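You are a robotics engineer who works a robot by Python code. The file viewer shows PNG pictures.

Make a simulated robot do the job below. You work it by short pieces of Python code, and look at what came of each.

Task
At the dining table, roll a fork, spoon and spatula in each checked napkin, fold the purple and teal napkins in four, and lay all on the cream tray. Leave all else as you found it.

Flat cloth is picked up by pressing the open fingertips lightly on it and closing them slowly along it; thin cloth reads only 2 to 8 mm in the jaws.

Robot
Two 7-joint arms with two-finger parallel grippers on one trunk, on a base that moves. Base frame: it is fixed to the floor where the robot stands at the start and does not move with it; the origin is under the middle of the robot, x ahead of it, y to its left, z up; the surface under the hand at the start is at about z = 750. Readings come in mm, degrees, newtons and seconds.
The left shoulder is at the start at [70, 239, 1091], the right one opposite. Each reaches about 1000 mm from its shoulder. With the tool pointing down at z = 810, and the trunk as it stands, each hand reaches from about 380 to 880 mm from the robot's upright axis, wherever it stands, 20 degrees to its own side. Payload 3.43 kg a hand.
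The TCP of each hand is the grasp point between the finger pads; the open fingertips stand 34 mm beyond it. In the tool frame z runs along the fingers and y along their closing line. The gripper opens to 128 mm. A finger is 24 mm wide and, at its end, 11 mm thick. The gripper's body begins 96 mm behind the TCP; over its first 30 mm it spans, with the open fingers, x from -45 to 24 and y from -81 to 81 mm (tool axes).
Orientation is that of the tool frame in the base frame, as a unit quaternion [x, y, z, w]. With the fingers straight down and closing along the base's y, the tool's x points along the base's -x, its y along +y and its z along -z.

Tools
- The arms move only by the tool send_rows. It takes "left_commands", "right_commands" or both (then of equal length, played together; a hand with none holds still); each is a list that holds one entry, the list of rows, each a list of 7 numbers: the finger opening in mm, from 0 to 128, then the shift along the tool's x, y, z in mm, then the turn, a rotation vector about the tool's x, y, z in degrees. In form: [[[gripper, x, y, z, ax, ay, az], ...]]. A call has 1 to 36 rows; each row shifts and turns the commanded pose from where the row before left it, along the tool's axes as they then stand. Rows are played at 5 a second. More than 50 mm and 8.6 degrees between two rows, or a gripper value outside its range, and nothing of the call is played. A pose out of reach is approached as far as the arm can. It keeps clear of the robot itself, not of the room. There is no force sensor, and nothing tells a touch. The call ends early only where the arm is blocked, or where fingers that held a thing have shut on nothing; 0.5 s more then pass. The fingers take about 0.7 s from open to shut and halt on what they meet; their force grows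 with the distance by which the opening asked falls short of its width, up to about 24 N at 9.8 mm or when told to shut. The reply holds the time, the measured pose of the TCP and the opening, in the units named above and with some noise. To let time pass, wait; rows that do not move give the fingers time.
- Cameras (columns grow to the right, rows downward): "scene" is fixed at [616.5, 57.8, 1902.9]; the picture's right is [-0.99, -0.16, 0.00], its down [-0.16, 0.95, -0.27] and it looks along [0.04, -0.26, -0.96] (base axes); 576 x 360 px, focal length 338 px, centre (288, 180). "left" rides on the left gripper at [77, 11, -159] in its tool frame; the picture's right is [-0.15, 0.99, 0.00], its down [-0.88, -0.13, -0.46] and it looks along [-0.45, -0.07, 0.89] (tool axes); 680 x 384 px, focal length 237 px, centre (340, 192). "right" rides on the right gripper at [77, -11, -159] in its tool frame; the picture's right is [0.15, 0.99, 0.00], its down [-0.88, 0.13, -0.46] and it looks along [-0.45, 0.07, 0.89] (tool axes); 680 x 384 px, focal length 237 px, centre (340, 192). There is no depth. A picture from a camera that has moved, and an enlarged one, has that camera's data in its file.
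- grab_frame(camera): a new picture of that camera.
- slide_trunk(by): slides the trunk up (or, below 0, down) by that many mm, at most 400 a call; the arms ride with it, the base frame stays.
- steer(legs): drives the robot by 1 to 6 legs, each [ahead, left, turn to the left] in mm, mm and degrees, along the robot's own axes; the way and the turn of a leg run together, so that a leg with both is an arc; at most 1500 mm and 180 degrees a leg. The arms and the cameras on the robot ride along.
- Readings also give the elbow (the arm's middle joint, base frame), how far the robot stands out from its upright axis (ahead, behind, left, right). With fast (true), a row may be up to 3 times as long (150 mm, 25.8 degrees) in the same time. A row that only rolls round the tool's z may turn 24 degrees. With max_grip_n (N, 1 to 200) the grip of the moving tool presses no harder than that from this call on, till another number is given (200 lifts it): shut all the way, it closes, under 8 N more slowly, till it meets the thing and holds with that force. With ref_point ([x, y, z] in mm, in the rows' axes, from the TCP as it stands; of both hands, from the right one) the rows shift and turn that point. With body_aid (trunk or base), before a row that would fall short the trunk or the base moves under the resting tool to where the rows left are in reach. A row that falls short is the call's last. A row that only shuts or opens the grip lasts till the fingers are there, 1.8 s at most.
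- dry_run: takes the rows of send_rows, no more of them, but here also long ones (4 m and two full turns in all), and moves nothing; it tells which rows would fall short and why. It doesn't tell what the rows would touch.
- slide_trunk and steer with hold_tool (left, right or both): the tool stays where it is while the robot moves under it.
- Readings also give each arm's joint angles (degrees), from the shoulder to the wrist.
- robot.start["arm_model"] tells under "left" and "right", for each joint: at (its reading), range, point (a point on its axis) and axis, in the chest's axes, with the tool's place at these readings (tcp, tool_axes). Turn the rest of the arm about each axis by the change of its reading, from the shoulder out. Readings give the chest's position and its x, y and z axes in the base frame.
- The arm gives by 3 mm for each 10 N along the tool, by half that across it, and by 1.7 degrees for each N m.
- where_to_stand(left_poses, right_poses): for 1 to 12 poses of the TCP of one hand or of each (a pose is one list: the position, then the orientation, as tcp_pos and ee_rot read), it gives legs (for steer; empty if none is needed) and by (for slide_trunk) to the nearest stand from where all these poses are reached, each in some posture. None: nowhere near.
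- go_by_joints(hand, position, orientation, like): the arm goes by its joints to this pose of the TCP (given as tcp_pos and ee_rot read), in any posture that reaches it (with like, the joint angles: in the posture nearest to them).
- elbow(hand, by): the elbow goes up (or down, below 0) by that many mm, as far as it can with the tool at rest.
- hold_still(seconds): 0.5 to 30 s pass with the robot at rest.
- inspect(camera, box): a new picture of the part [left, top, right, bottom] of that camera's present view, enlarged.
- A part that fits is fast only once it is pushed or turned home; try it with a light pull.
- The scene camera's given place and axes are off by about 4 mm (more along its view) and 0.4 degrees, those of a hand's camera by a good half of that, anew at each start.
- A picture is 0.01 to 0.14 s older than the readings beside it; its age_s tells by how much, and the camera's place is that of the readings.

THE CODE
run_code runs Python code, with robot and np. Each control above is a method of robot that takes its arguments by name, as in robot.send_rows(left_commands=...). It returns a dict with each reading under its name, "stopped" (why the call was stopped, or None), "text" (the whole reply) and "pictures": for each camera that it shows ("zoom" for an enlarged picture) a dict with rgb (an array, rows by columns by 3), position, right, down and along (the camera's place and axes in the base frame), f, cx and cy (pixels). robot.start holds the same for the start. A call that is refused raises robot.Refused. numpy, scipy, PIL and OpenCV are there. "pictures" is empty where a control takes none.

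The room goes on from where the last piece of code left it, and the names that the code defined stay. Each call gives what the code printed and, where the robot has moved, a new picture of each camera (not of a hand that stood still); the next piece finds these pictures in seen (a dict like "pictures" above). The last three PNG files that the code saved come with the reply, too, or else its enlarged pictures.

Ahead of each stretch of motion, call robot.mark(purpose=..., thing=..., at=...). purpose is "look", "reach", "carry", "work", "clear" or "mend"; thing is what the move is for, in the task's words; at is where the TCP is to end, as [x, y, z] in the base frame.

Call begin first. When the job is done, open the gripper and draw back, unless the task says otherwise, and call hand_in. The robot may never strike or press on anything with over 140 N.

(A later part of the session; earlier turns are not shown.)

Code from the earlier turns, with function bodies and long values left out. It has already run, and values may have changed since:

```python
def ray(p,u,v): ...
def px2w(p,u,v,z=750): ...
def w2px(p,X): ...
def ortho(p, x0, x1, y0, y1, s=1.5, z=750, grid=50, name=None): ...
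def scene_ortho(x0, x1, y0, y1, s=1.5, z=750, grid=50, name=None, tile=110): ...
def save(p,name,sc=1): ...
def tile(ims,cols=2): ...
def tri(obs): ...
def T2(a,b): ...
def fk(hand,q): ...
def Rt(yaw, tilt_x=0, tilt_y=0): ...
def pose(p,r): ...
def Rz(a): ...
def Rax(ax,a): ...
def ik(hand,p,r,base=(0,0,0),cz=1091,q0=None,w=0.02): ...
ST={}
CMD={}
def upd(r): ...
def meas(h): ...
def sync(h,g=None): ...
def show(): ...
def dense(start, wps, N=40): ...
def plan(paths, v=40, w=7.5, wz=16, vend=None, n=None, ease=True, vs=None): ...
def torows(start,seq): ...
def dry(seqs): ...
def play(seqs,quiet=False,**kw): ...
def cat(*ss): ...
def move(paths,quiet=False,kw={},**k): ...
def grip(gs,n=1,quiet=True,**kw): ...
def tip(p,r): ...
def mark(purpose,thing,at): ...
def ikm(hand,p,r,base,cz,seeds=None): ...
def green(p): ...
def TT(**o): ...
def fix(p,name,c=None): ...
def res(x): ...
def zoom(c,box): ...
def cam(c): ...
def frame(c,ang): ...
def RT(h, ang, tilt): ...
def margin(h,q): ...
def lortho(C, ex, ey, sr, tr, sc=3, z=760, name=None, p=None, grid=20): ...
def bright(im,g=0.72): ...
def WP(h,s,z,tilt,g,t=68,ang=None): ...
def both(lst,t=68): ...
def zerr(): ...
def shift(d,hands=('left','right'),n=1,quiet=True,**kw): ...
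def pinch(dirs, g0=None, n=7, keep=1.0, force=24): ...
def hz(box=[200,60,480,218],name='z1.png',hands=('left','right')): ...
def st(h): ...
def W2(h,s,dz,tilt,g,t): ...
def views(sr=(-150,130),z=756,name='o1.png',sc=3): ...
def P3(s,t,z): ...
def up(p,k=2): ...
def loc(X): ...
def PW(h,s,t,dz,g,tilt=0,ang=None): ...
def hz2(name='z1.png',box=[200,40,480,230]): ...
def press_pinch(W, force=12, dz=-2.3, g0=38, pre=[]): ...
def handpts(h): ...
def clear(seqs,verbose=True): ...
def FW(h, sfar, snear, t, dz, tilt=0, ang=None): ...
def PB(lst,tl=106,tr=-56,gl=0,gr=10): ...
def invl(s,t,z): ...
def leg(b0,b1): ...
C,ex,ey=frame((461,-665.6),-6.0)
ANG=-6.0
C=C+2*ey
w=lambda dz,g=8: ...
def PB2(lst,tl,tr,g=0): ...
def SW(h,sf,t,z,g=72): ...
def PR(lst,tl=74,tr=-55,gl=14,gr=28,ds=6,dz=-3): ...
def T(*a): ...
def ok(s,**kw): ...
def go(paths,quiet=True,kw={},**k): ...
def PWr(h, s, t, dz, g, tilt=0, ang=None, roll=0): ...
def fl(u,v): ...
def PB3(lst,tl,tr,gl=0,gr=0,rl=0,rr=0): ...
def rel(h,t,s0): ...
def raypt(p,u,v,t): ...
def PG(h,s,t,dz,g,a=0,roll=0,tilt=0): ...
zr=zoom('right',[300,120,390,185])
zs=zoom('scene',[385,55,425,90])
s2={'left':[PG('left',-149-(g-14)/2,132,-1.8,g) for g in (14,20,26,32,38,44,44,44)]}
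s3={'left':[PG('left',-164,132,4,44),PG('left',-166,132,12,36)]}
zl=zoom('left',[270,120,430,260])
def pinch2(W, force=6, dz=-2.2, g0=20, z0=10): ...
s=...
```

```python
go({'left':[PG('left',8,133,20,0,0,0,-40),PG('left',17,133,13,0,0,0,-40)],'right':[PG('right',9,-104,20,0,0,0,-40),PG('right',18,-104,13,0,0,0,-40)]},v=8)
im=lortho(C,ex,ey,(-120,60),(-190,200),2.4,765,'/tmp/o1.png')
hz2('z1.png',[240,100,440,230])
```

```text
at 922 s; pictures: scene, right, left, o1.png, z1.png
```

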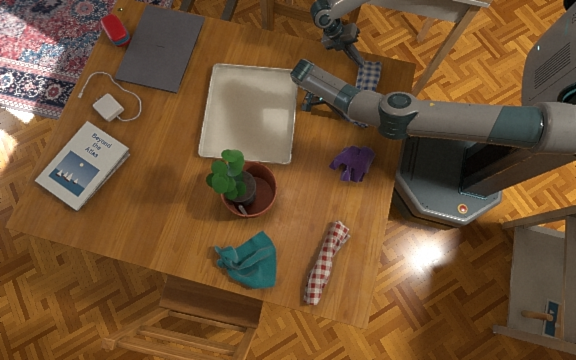

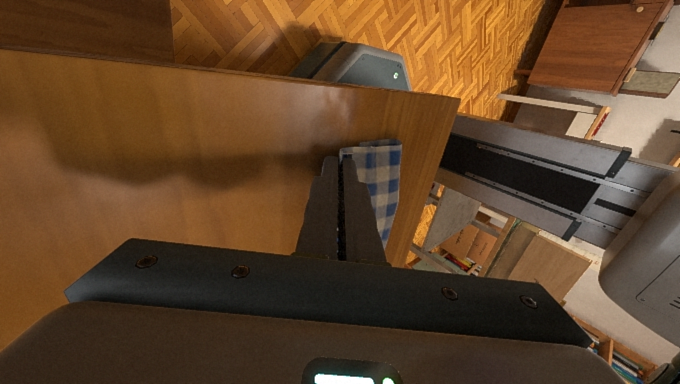

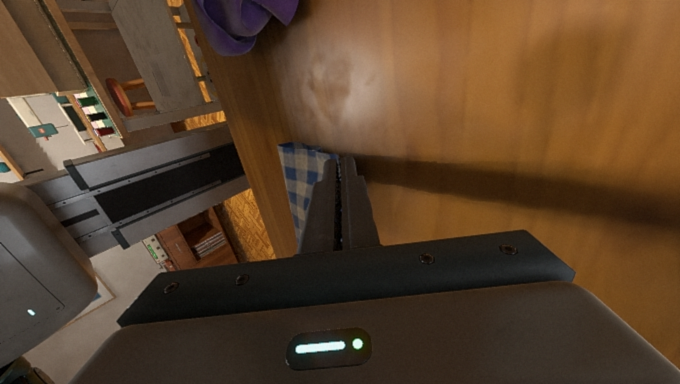

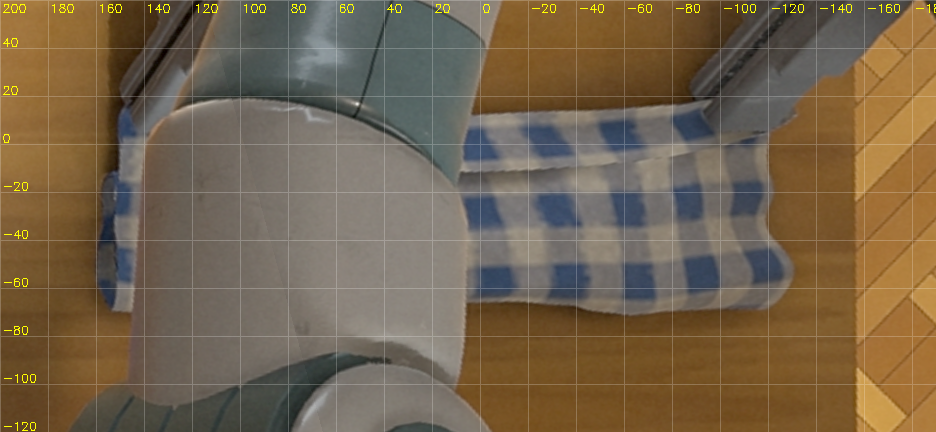

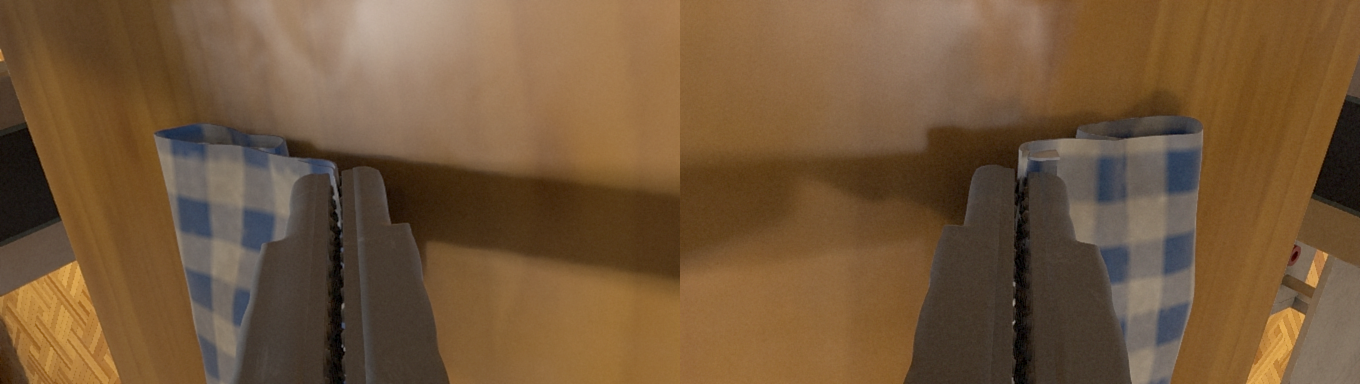

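```python
s=plan({'left':[PG('left',16,133,9,0,0,0,-42)],'right':[PG('right',17,-104,9,0,0,0,-42)]},v=6)
s2={'left':[PG('left',17,133,10,10,0,0,-42),PG('left',22,133,12,16,0,0,-42)],'right':[PG('right',18,-104,10,10,0,0,-42),PG('right',23,-104,12,16,0,0,-42)]}
play(ok(cat(s,s2)),quiet=True)
mark('clear','blue checked napkin',P3(30,170,870))
go({'left':[PG('left',40,138,24,20,0,0,-36),PG('left',35,160,70,30,0,-10,-12)],'right':[PG('right',41,-109,24,20,0,0,-36),PG('right',35,-130,70,30,0,10,-12)]},v=22)
views((-110,70),760,'o2.png',3.6)
im=lortho(C,ex,ey,(-120,60),(-190,200),2.4,765,'/tmp/o1.png')
hz2('z1.png',[180,110,500,270])
```

```text
at 925 s; pictures: scene, right, left, o2.png, o1.png, z1.png
```

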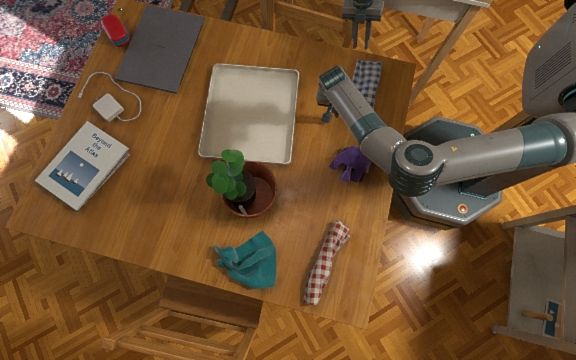

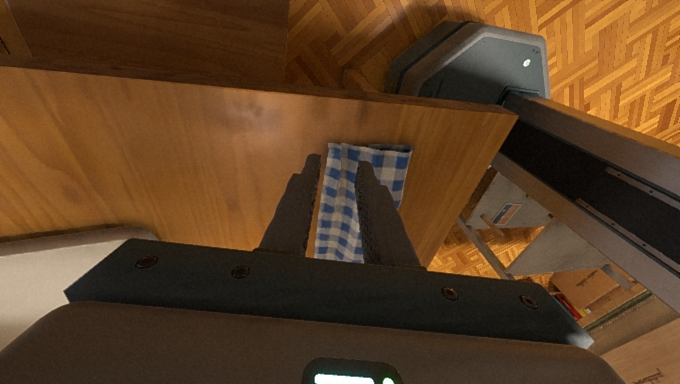

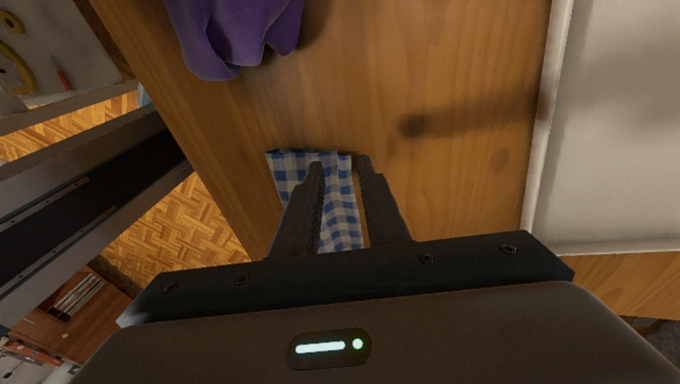

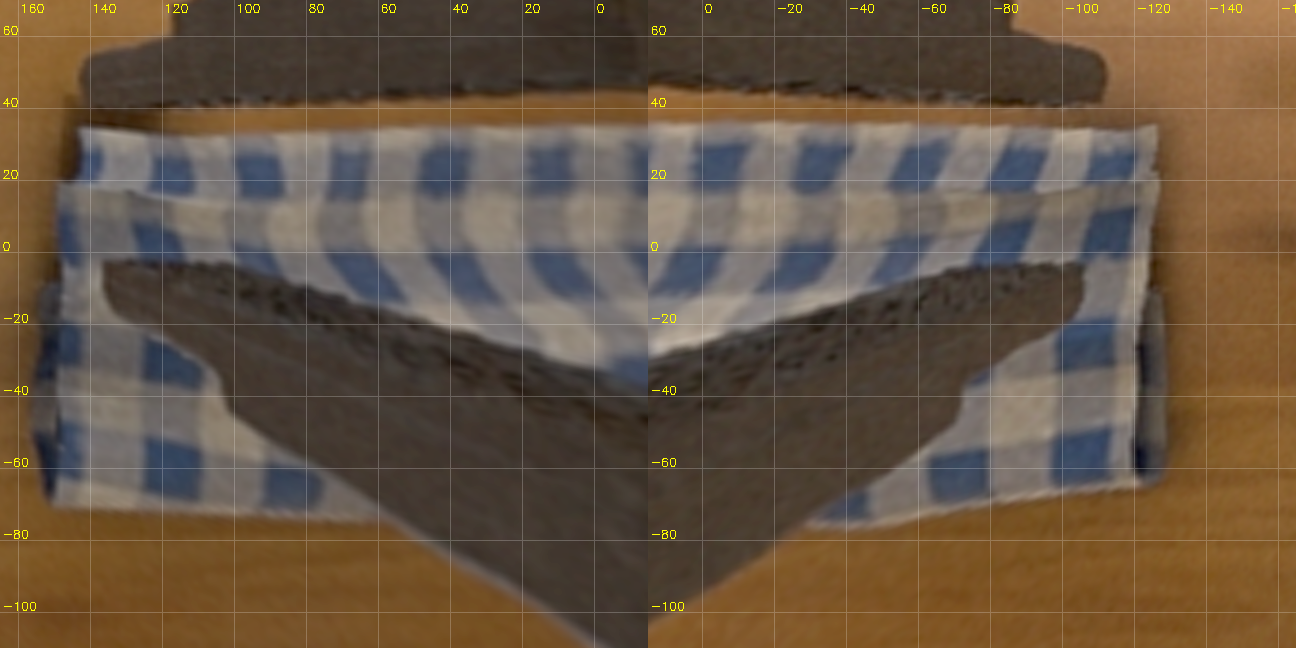

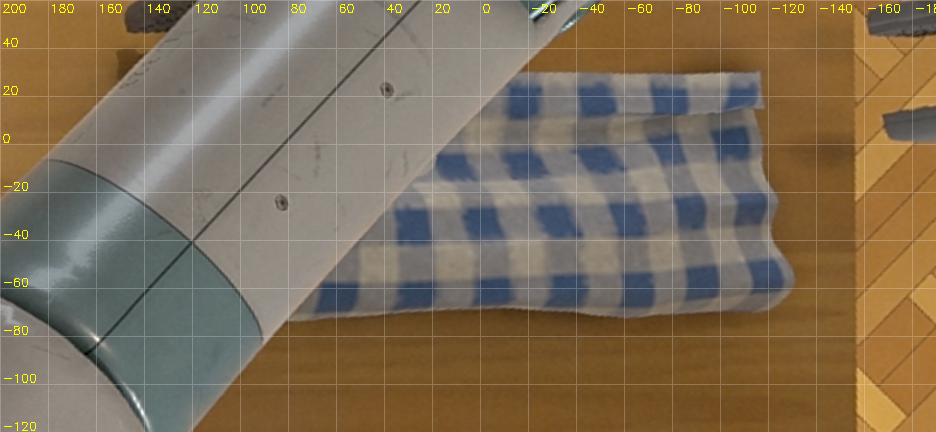

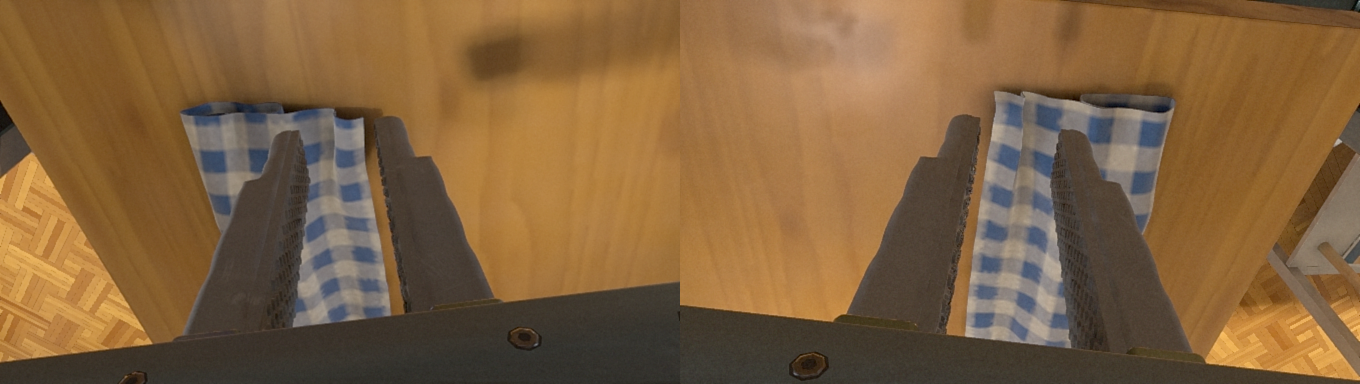

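```python
BLUE=(C.copy(),ex.copy(),ey.copy(),ANG)
zs=zoom('scene',[322,138,386,192]); 
def brt(im,g=2.0): return (255*(np.clip(im/255.*1.15,0,1))**(1/g)).astype(np.uint8)
save(brt(zs['rgb'],1.6),'a.png',2)
zl=zoom('left',[150,0,320,96]); save(brt(zl['rgb'],1.8),'b.png',2)
print(ST['robot x, y, heading'],ST['stands out'],ST['chest position'])
```

```text
[-119.8, -602.8, -5.9] [740.0, 300.0, 520.0, 500.0] [-113.1, -604.1, 1193.6]
at 925 s; pictures: a.png, b.png
```

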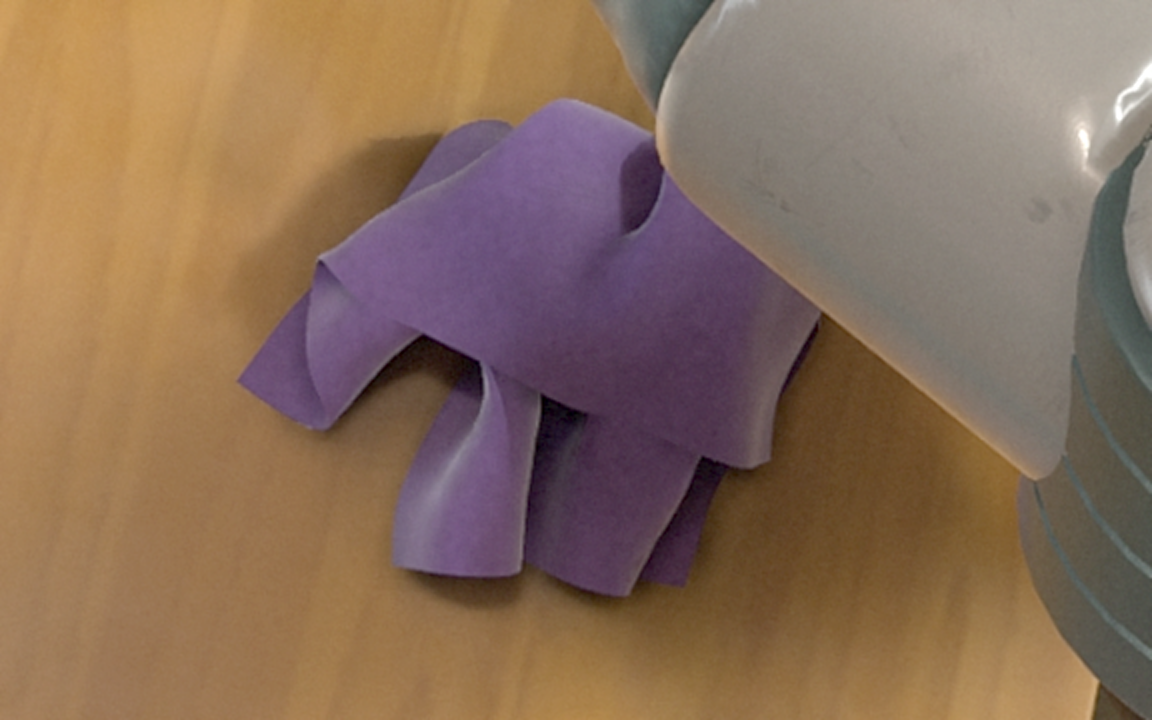

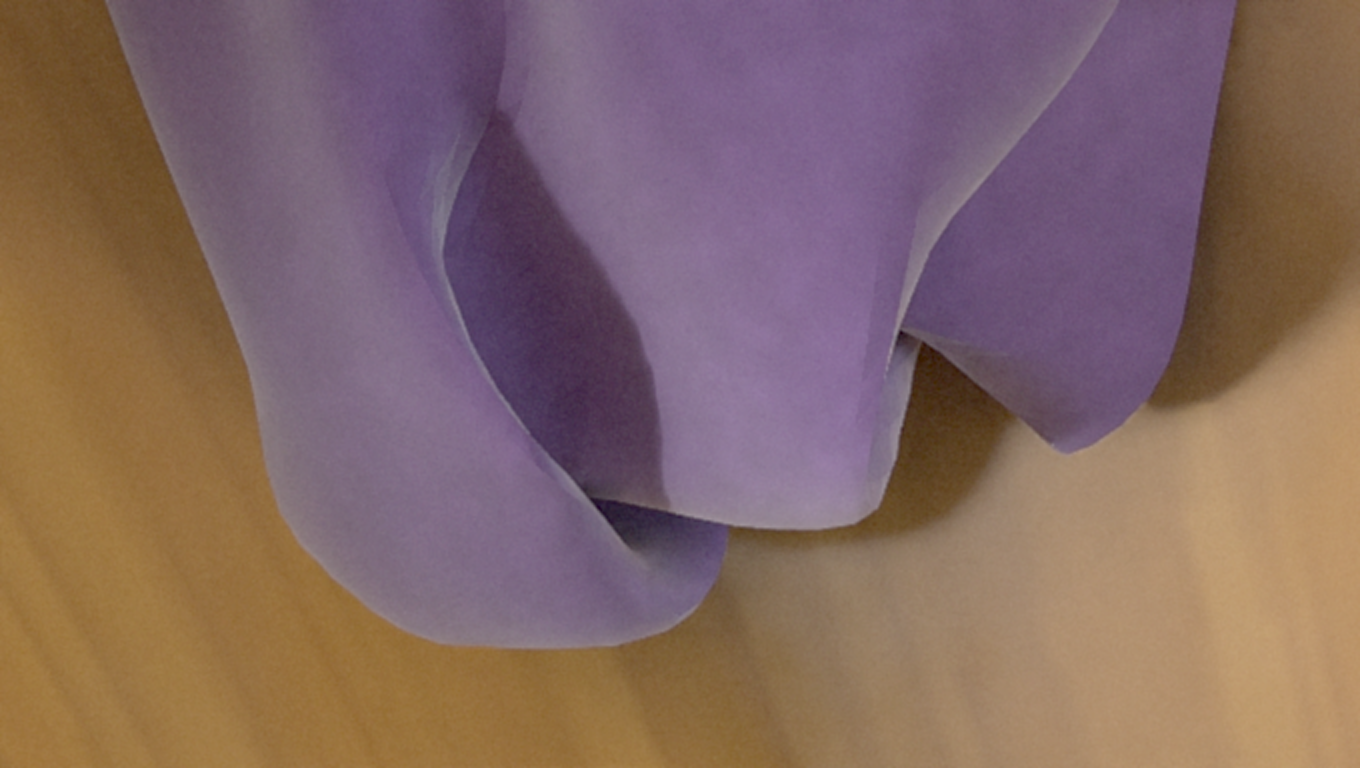

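```python
mark('reach','purple napkin',P3(-40,500,930))
go({'left':[PG('left',0,165,140,30,0,-12,0)],'right':[PG('right',20,-125,140,30,0,12,0)]},v=30)
r=robot.steer(legs=[[0,335,0]]); upd(r); sync('left'); sync('right'); print(r['stopped'],ST['robot x, y, heading'])
C,ex,ey=frame(tuple(P3(0,335,0)[:2]),-6.0); ANG=-6.0; FOLD=(C.copy(),ex.copy(),ey.copy(),ANG)
print(C,[loc(CMD[h][0]).round() for h in CMD],[CMD[h][2] for h in CMD])
im=lortho(C,ex,ey,(-200,200),(-200,220),2.4,752); save(brt(im,1.15),'o1.png')
```

```text
None [-85.3, -269.5, -5.6]
[ 496.22609212 -330.44612126    0.        ] [array([ -2., 173., 174.]), array([  19., -133.,  171.])] [30.0, 30.0]
at 929 s; pictures: scene, right, left, o1.png
```

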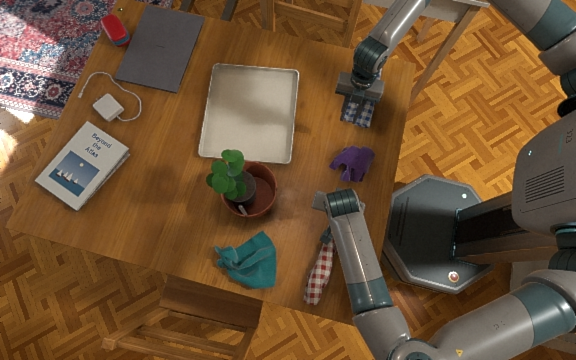

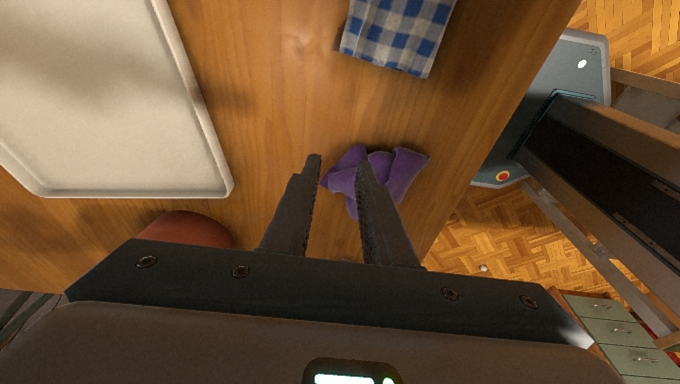

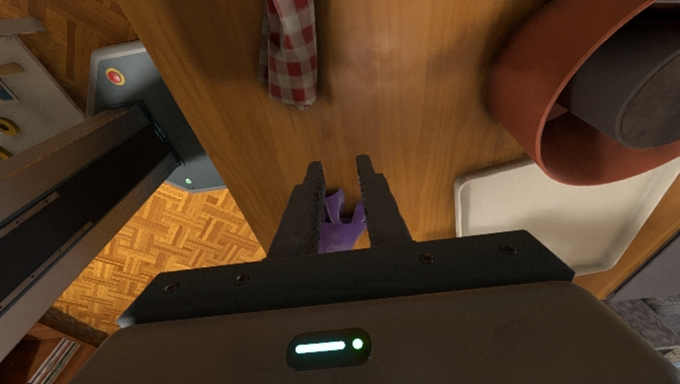

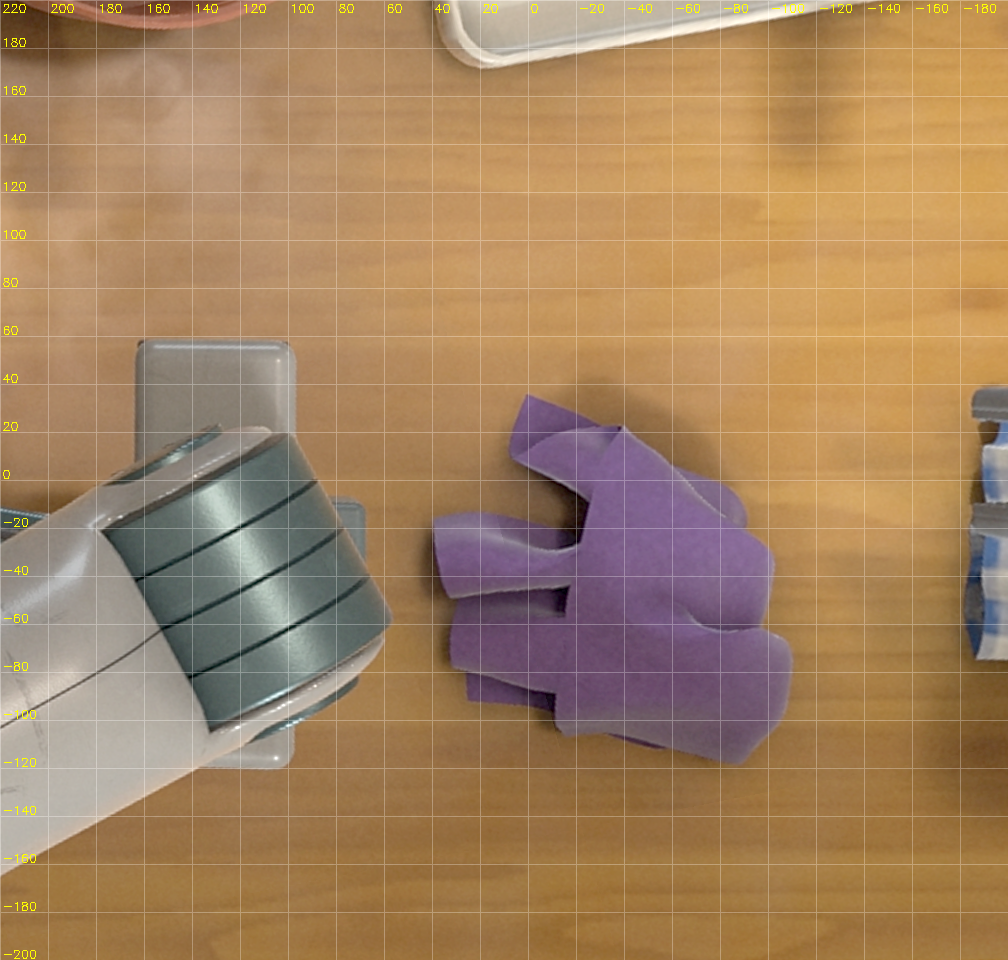

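```python
zs=zoom('scene',[326,141,380,187]); save(brt(zs['rgb'],1.7),'a.png',2)
zl=zoom('left',[300,180,390,255]); save(brt(zl['rgb'],2.0)[::-1,::-1],'b.png',2)
zr=zoom('right',[310,135,440,225]); save(brt(zr['rgb'],2.0)[::-1,::-1],'c.png',2)
```

```text
at 929 s; pictures: a.png, b.png, c.png
```

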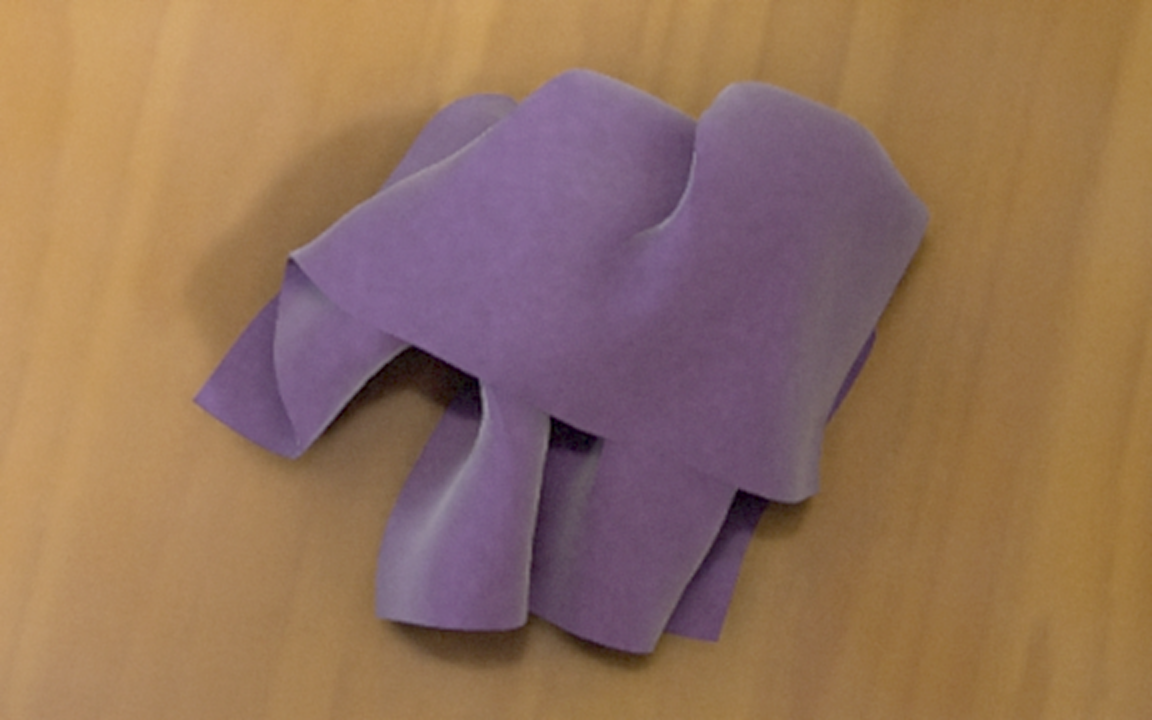

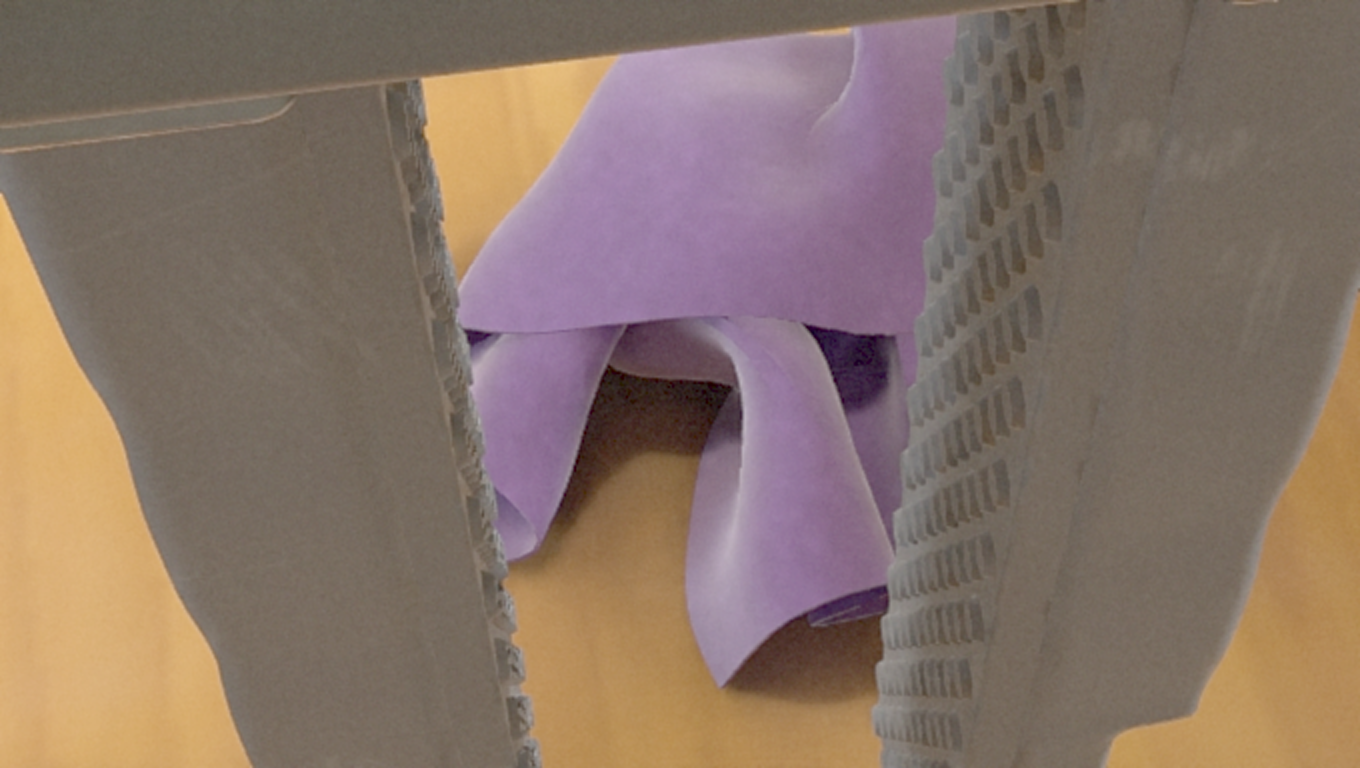

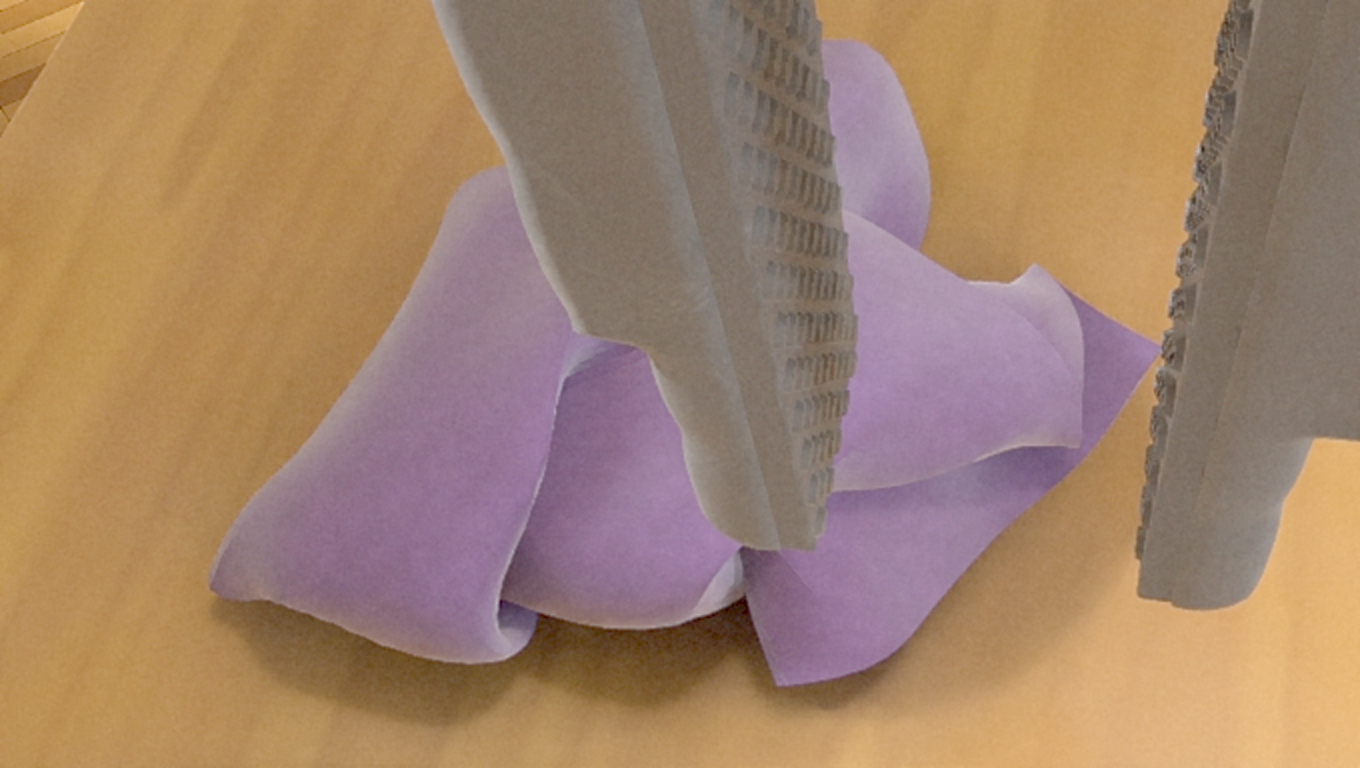

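```python
mark('reach','purple napkin',P3(33,-14,830))
go({'right':[PG('right',40,-70,110,26,35,6),PG('right',36,-15,62,22,70,0)]},v=26,wz=14)
im=lortho(C,ex,ey,(-40,80),(-90,50),6,752,p=cam('right'),grid=10); save(brt(im,1.2),'o1.png')
zr=zoom('right',[270,130,420,260]); save(brt(zr['rgb'],2.0),'c.png',2)
```

```text
at 932 s; pictures: scene, right, o1.png, c.png
```

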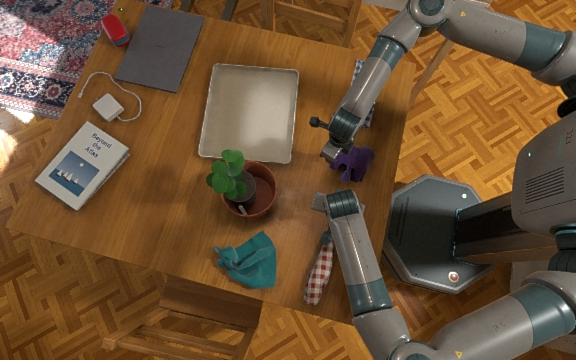

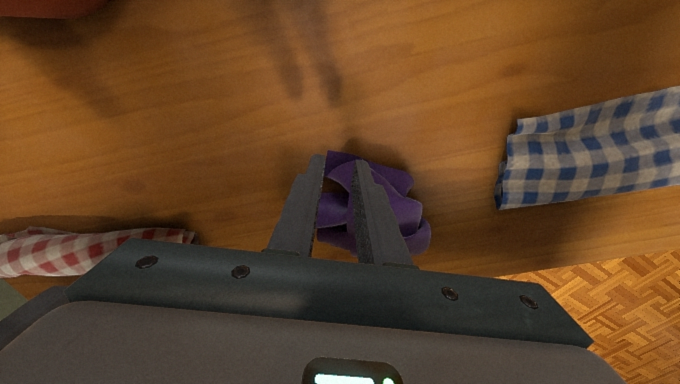

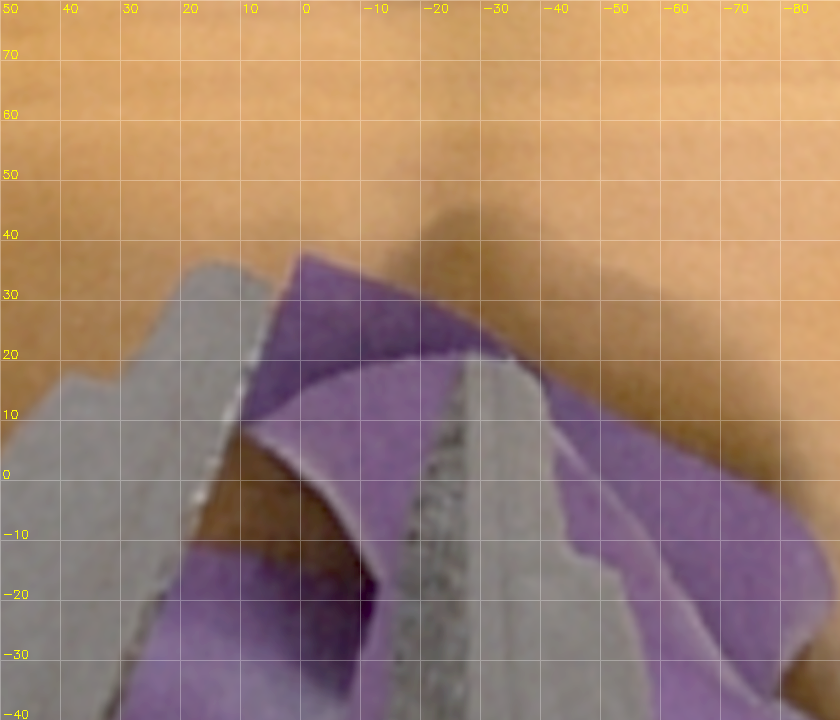

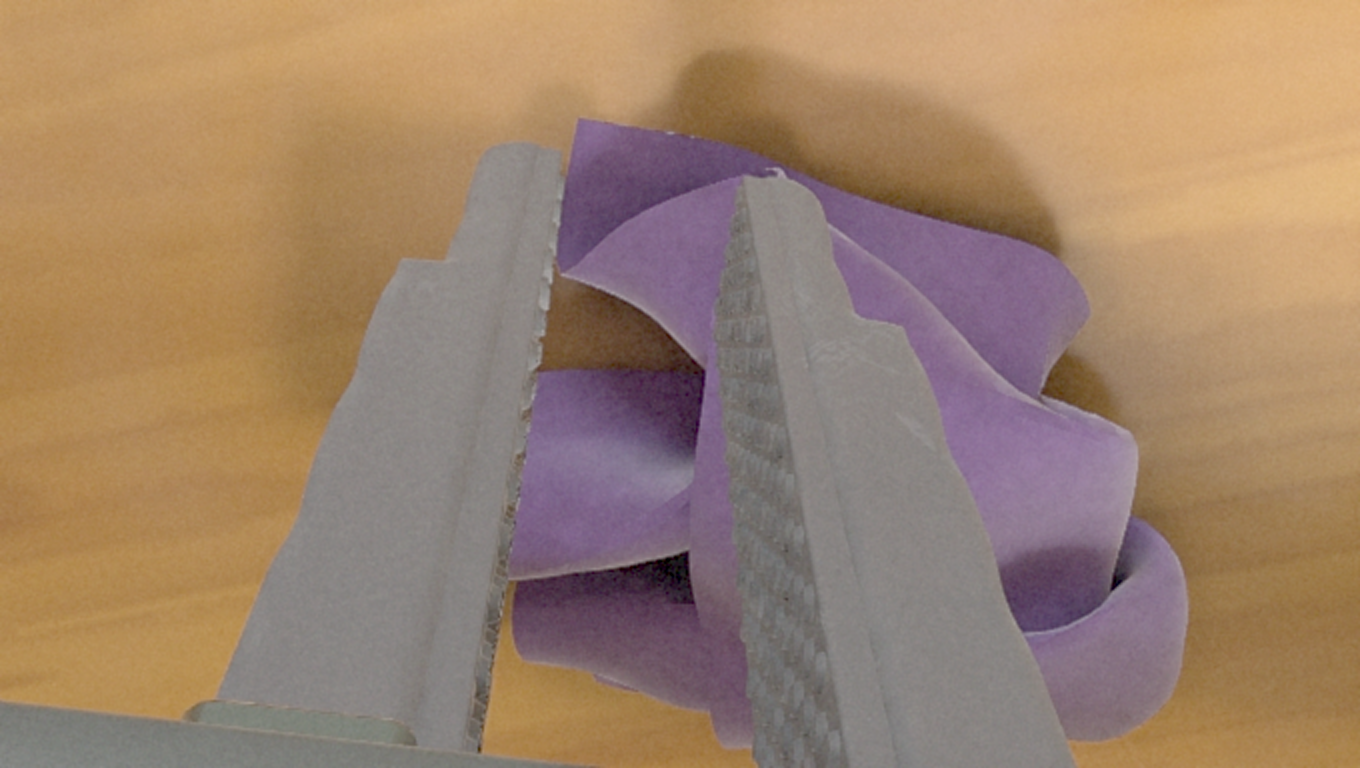

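```python
go({'right':[PG('right',54,-24,30,22,68),PG('right',50,-23,7,22,68),PG('right',31,-15,5,22,68)]},vs=[22,16,12])
pinch2({'right':(31,-15,68,0)},force=8,g0=22,z0=4)
zr=zoom('right',[270,130,420,260]); save(brt(zr['rgb'],2.0),'c.png',2)
```

```text
{'left': (np.float64(889.4), np.float64(-0.2)), 'right': (np.float64(748.7), np.float64(2.7))} 29.0 0.7
at 941 s; pictures: scene, right, c.png
```

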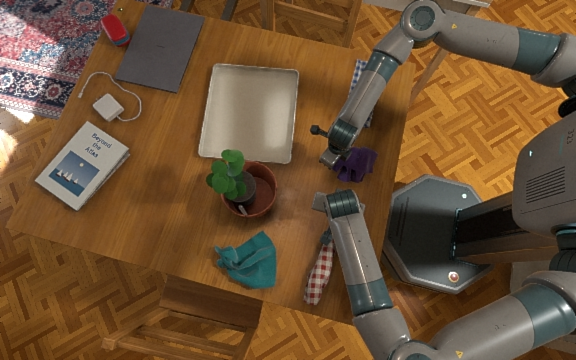

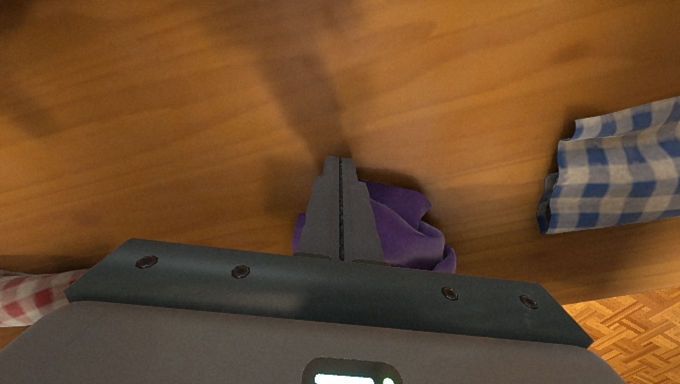

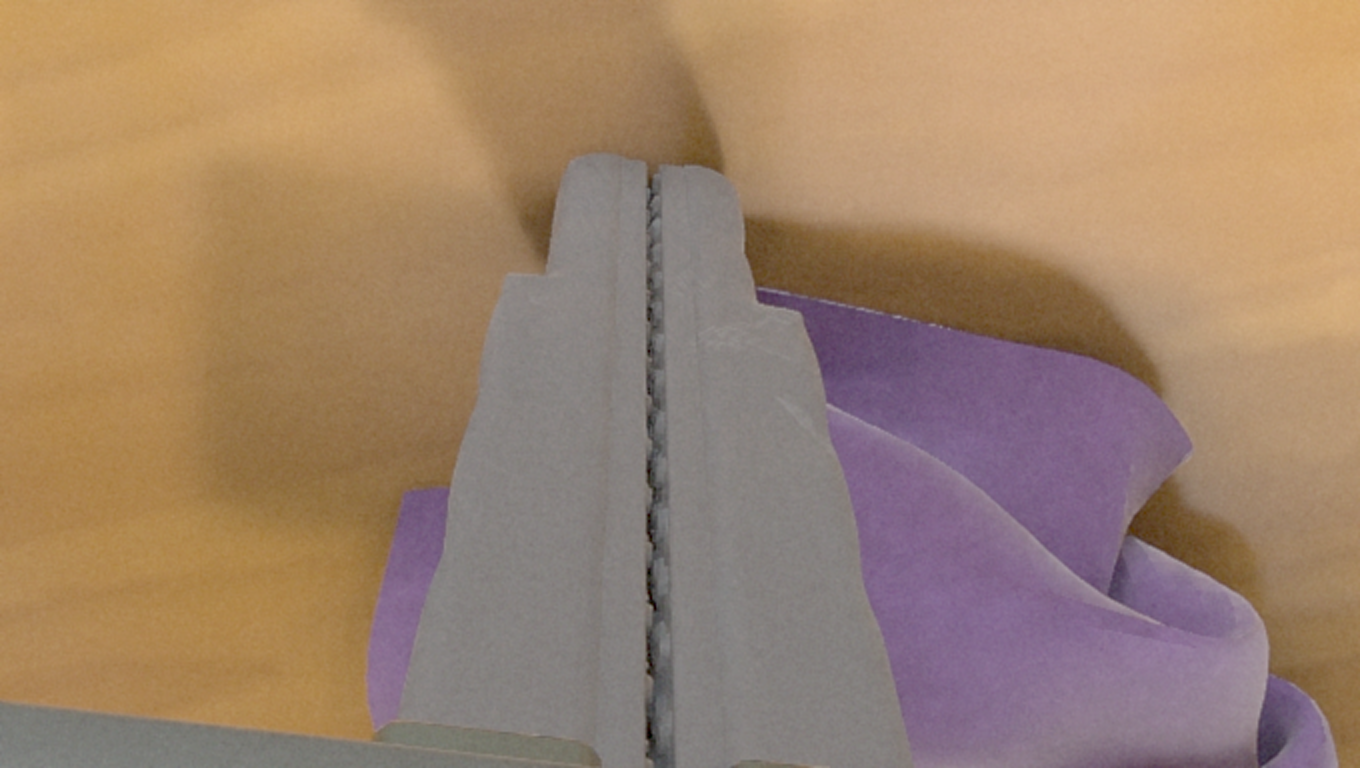

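```python
mark('mend','purple napkin',P3(28,-12,830))
go({'right':[PG('right',36,-17,20,8,68),PG('right',32,-14,50,26,68)]},v=22)
im=lortho(C,ex,ey,(-50,70),(-90,50),6,752,p=cam('right'),grid=10); save(brt(im,1.2),'o1.png')
zs=zoom('scene',[326,141,380,187]); save(brt(zs['rgb'],1.7),'a.png',2)
zr=zoom('right',[270,130,420,260]); save(brt(zr['rgb'],2.0),'c.png',2)
```

```text
at 943 s; pictures: scene, right, o1.png, a.png, c.png
```

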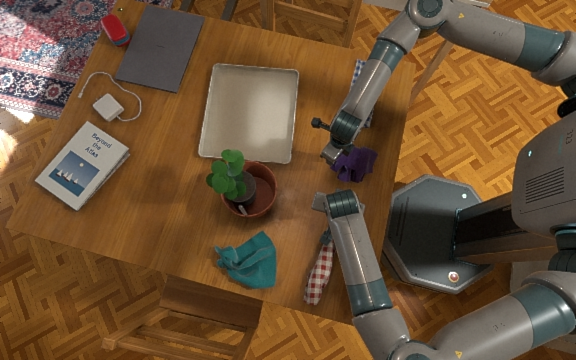

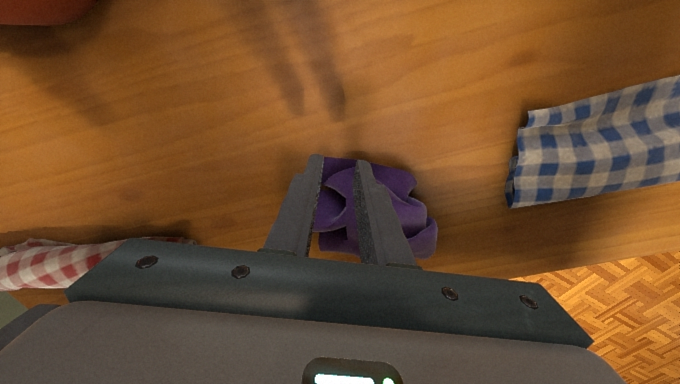

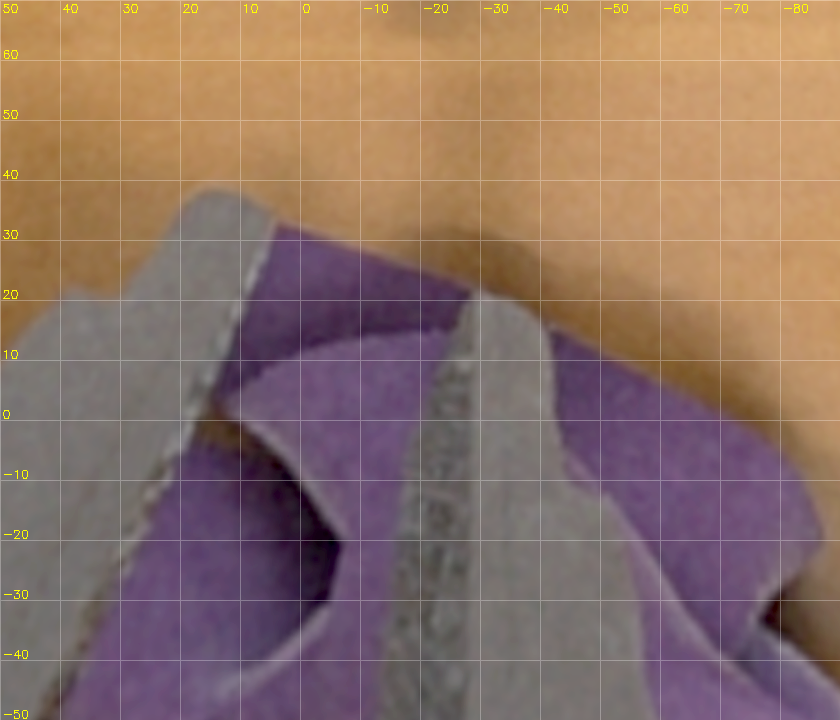

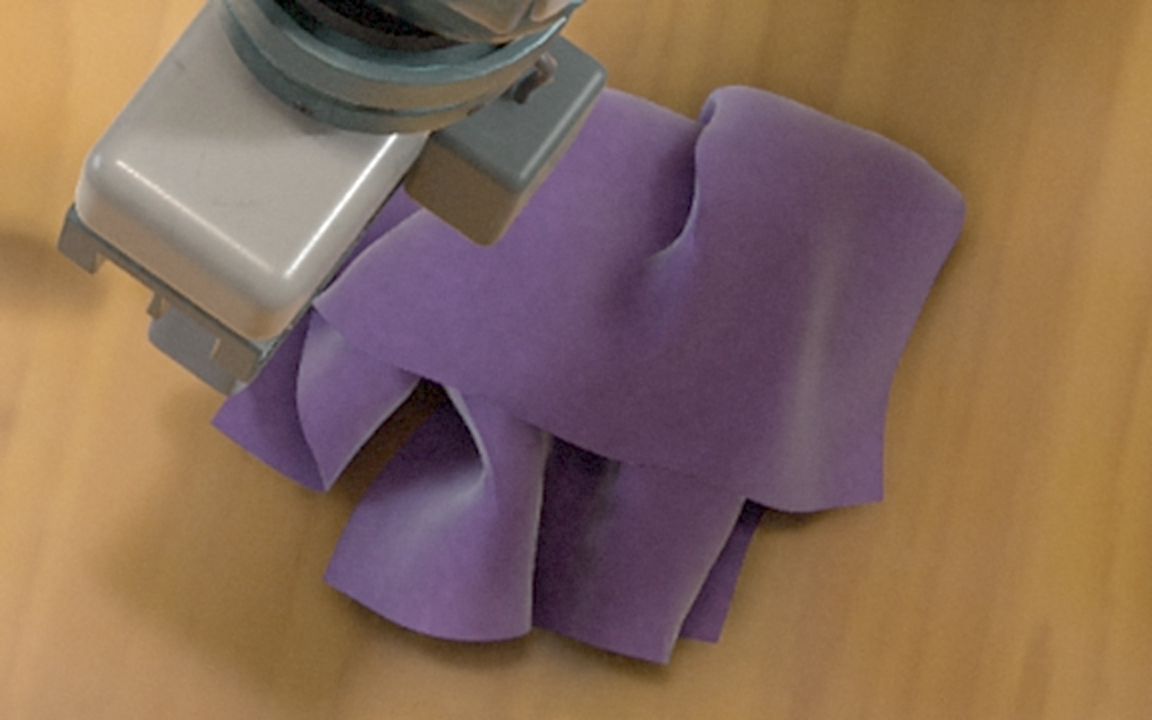

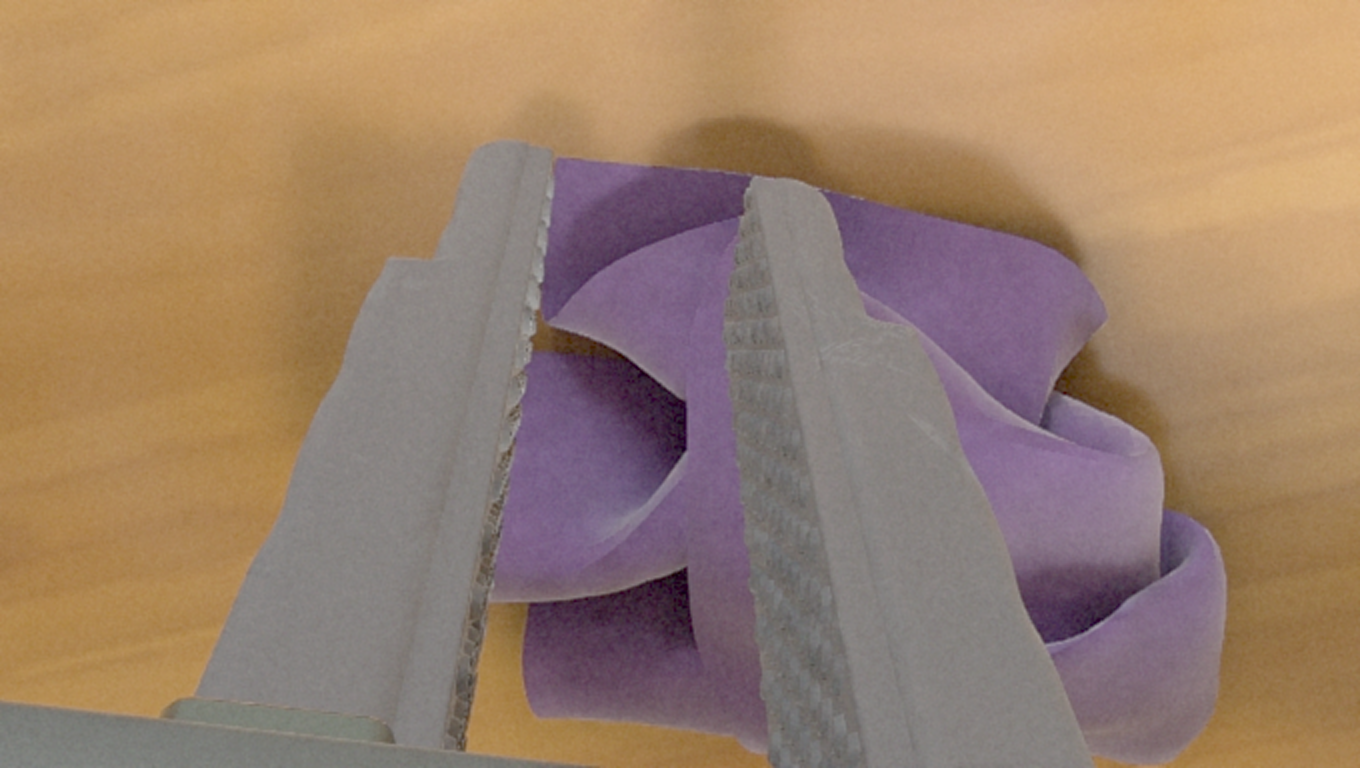

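```python
for z in (751,765,780): print([loc(px2w(zs,u/2,v/2,z)).round() for u,v in [(883,500),(800,512),(885,400),(965,210),(325,580),(718,640),(212,423)]])
mark('reach','purple napkin',P3(-112,-25,830))
go({'left':[PG('left',-80,110,120,30,40,-6),PG('left',-125,-15,70,30,85,0)]},v=28,wz=14)
zl=zoom('left',[270,110,420,260]); save(brt(zl['rgb'],2.0),'c.png',2)
im=lortho(C,ex,ey,(-170,-50),(-90,50),6,752,p=cam('left'),grid=10); save(brt(im,1.2),'o1.png')
```

```text
[array([-121.,  -18.,    1.]), array([-104.,  -10.,    1.]), array([-117.,  -42.,    1.]), array([-126.,  -92.,    1.]), array([-3., 34.,  1.]), array([-92.,  24.,   1.]), array([30.,  4.,  1.])]
[array([-119.,  -13.,   15.]), array([-102.,   -5.,   15.]), array([-115.,  -36.,   15.]), array([-123.,  -86.,   15.]), array([-2., 38., 15.]), array([-90.,  29.,  15.]), array([31.,  9., 15.])]
[array([-116.,   -8.,   30.]), array([-99.,   0.,  30.]), array([-112.,  -30.,   30.]), array([-121.,  -80.,   30.]), array([-1., 43., 30.]), array([-88.,  34.,  30.]), array([32., 14., 30.])]
at 946 s; pictures: scene, left, c.png, o1.png
```

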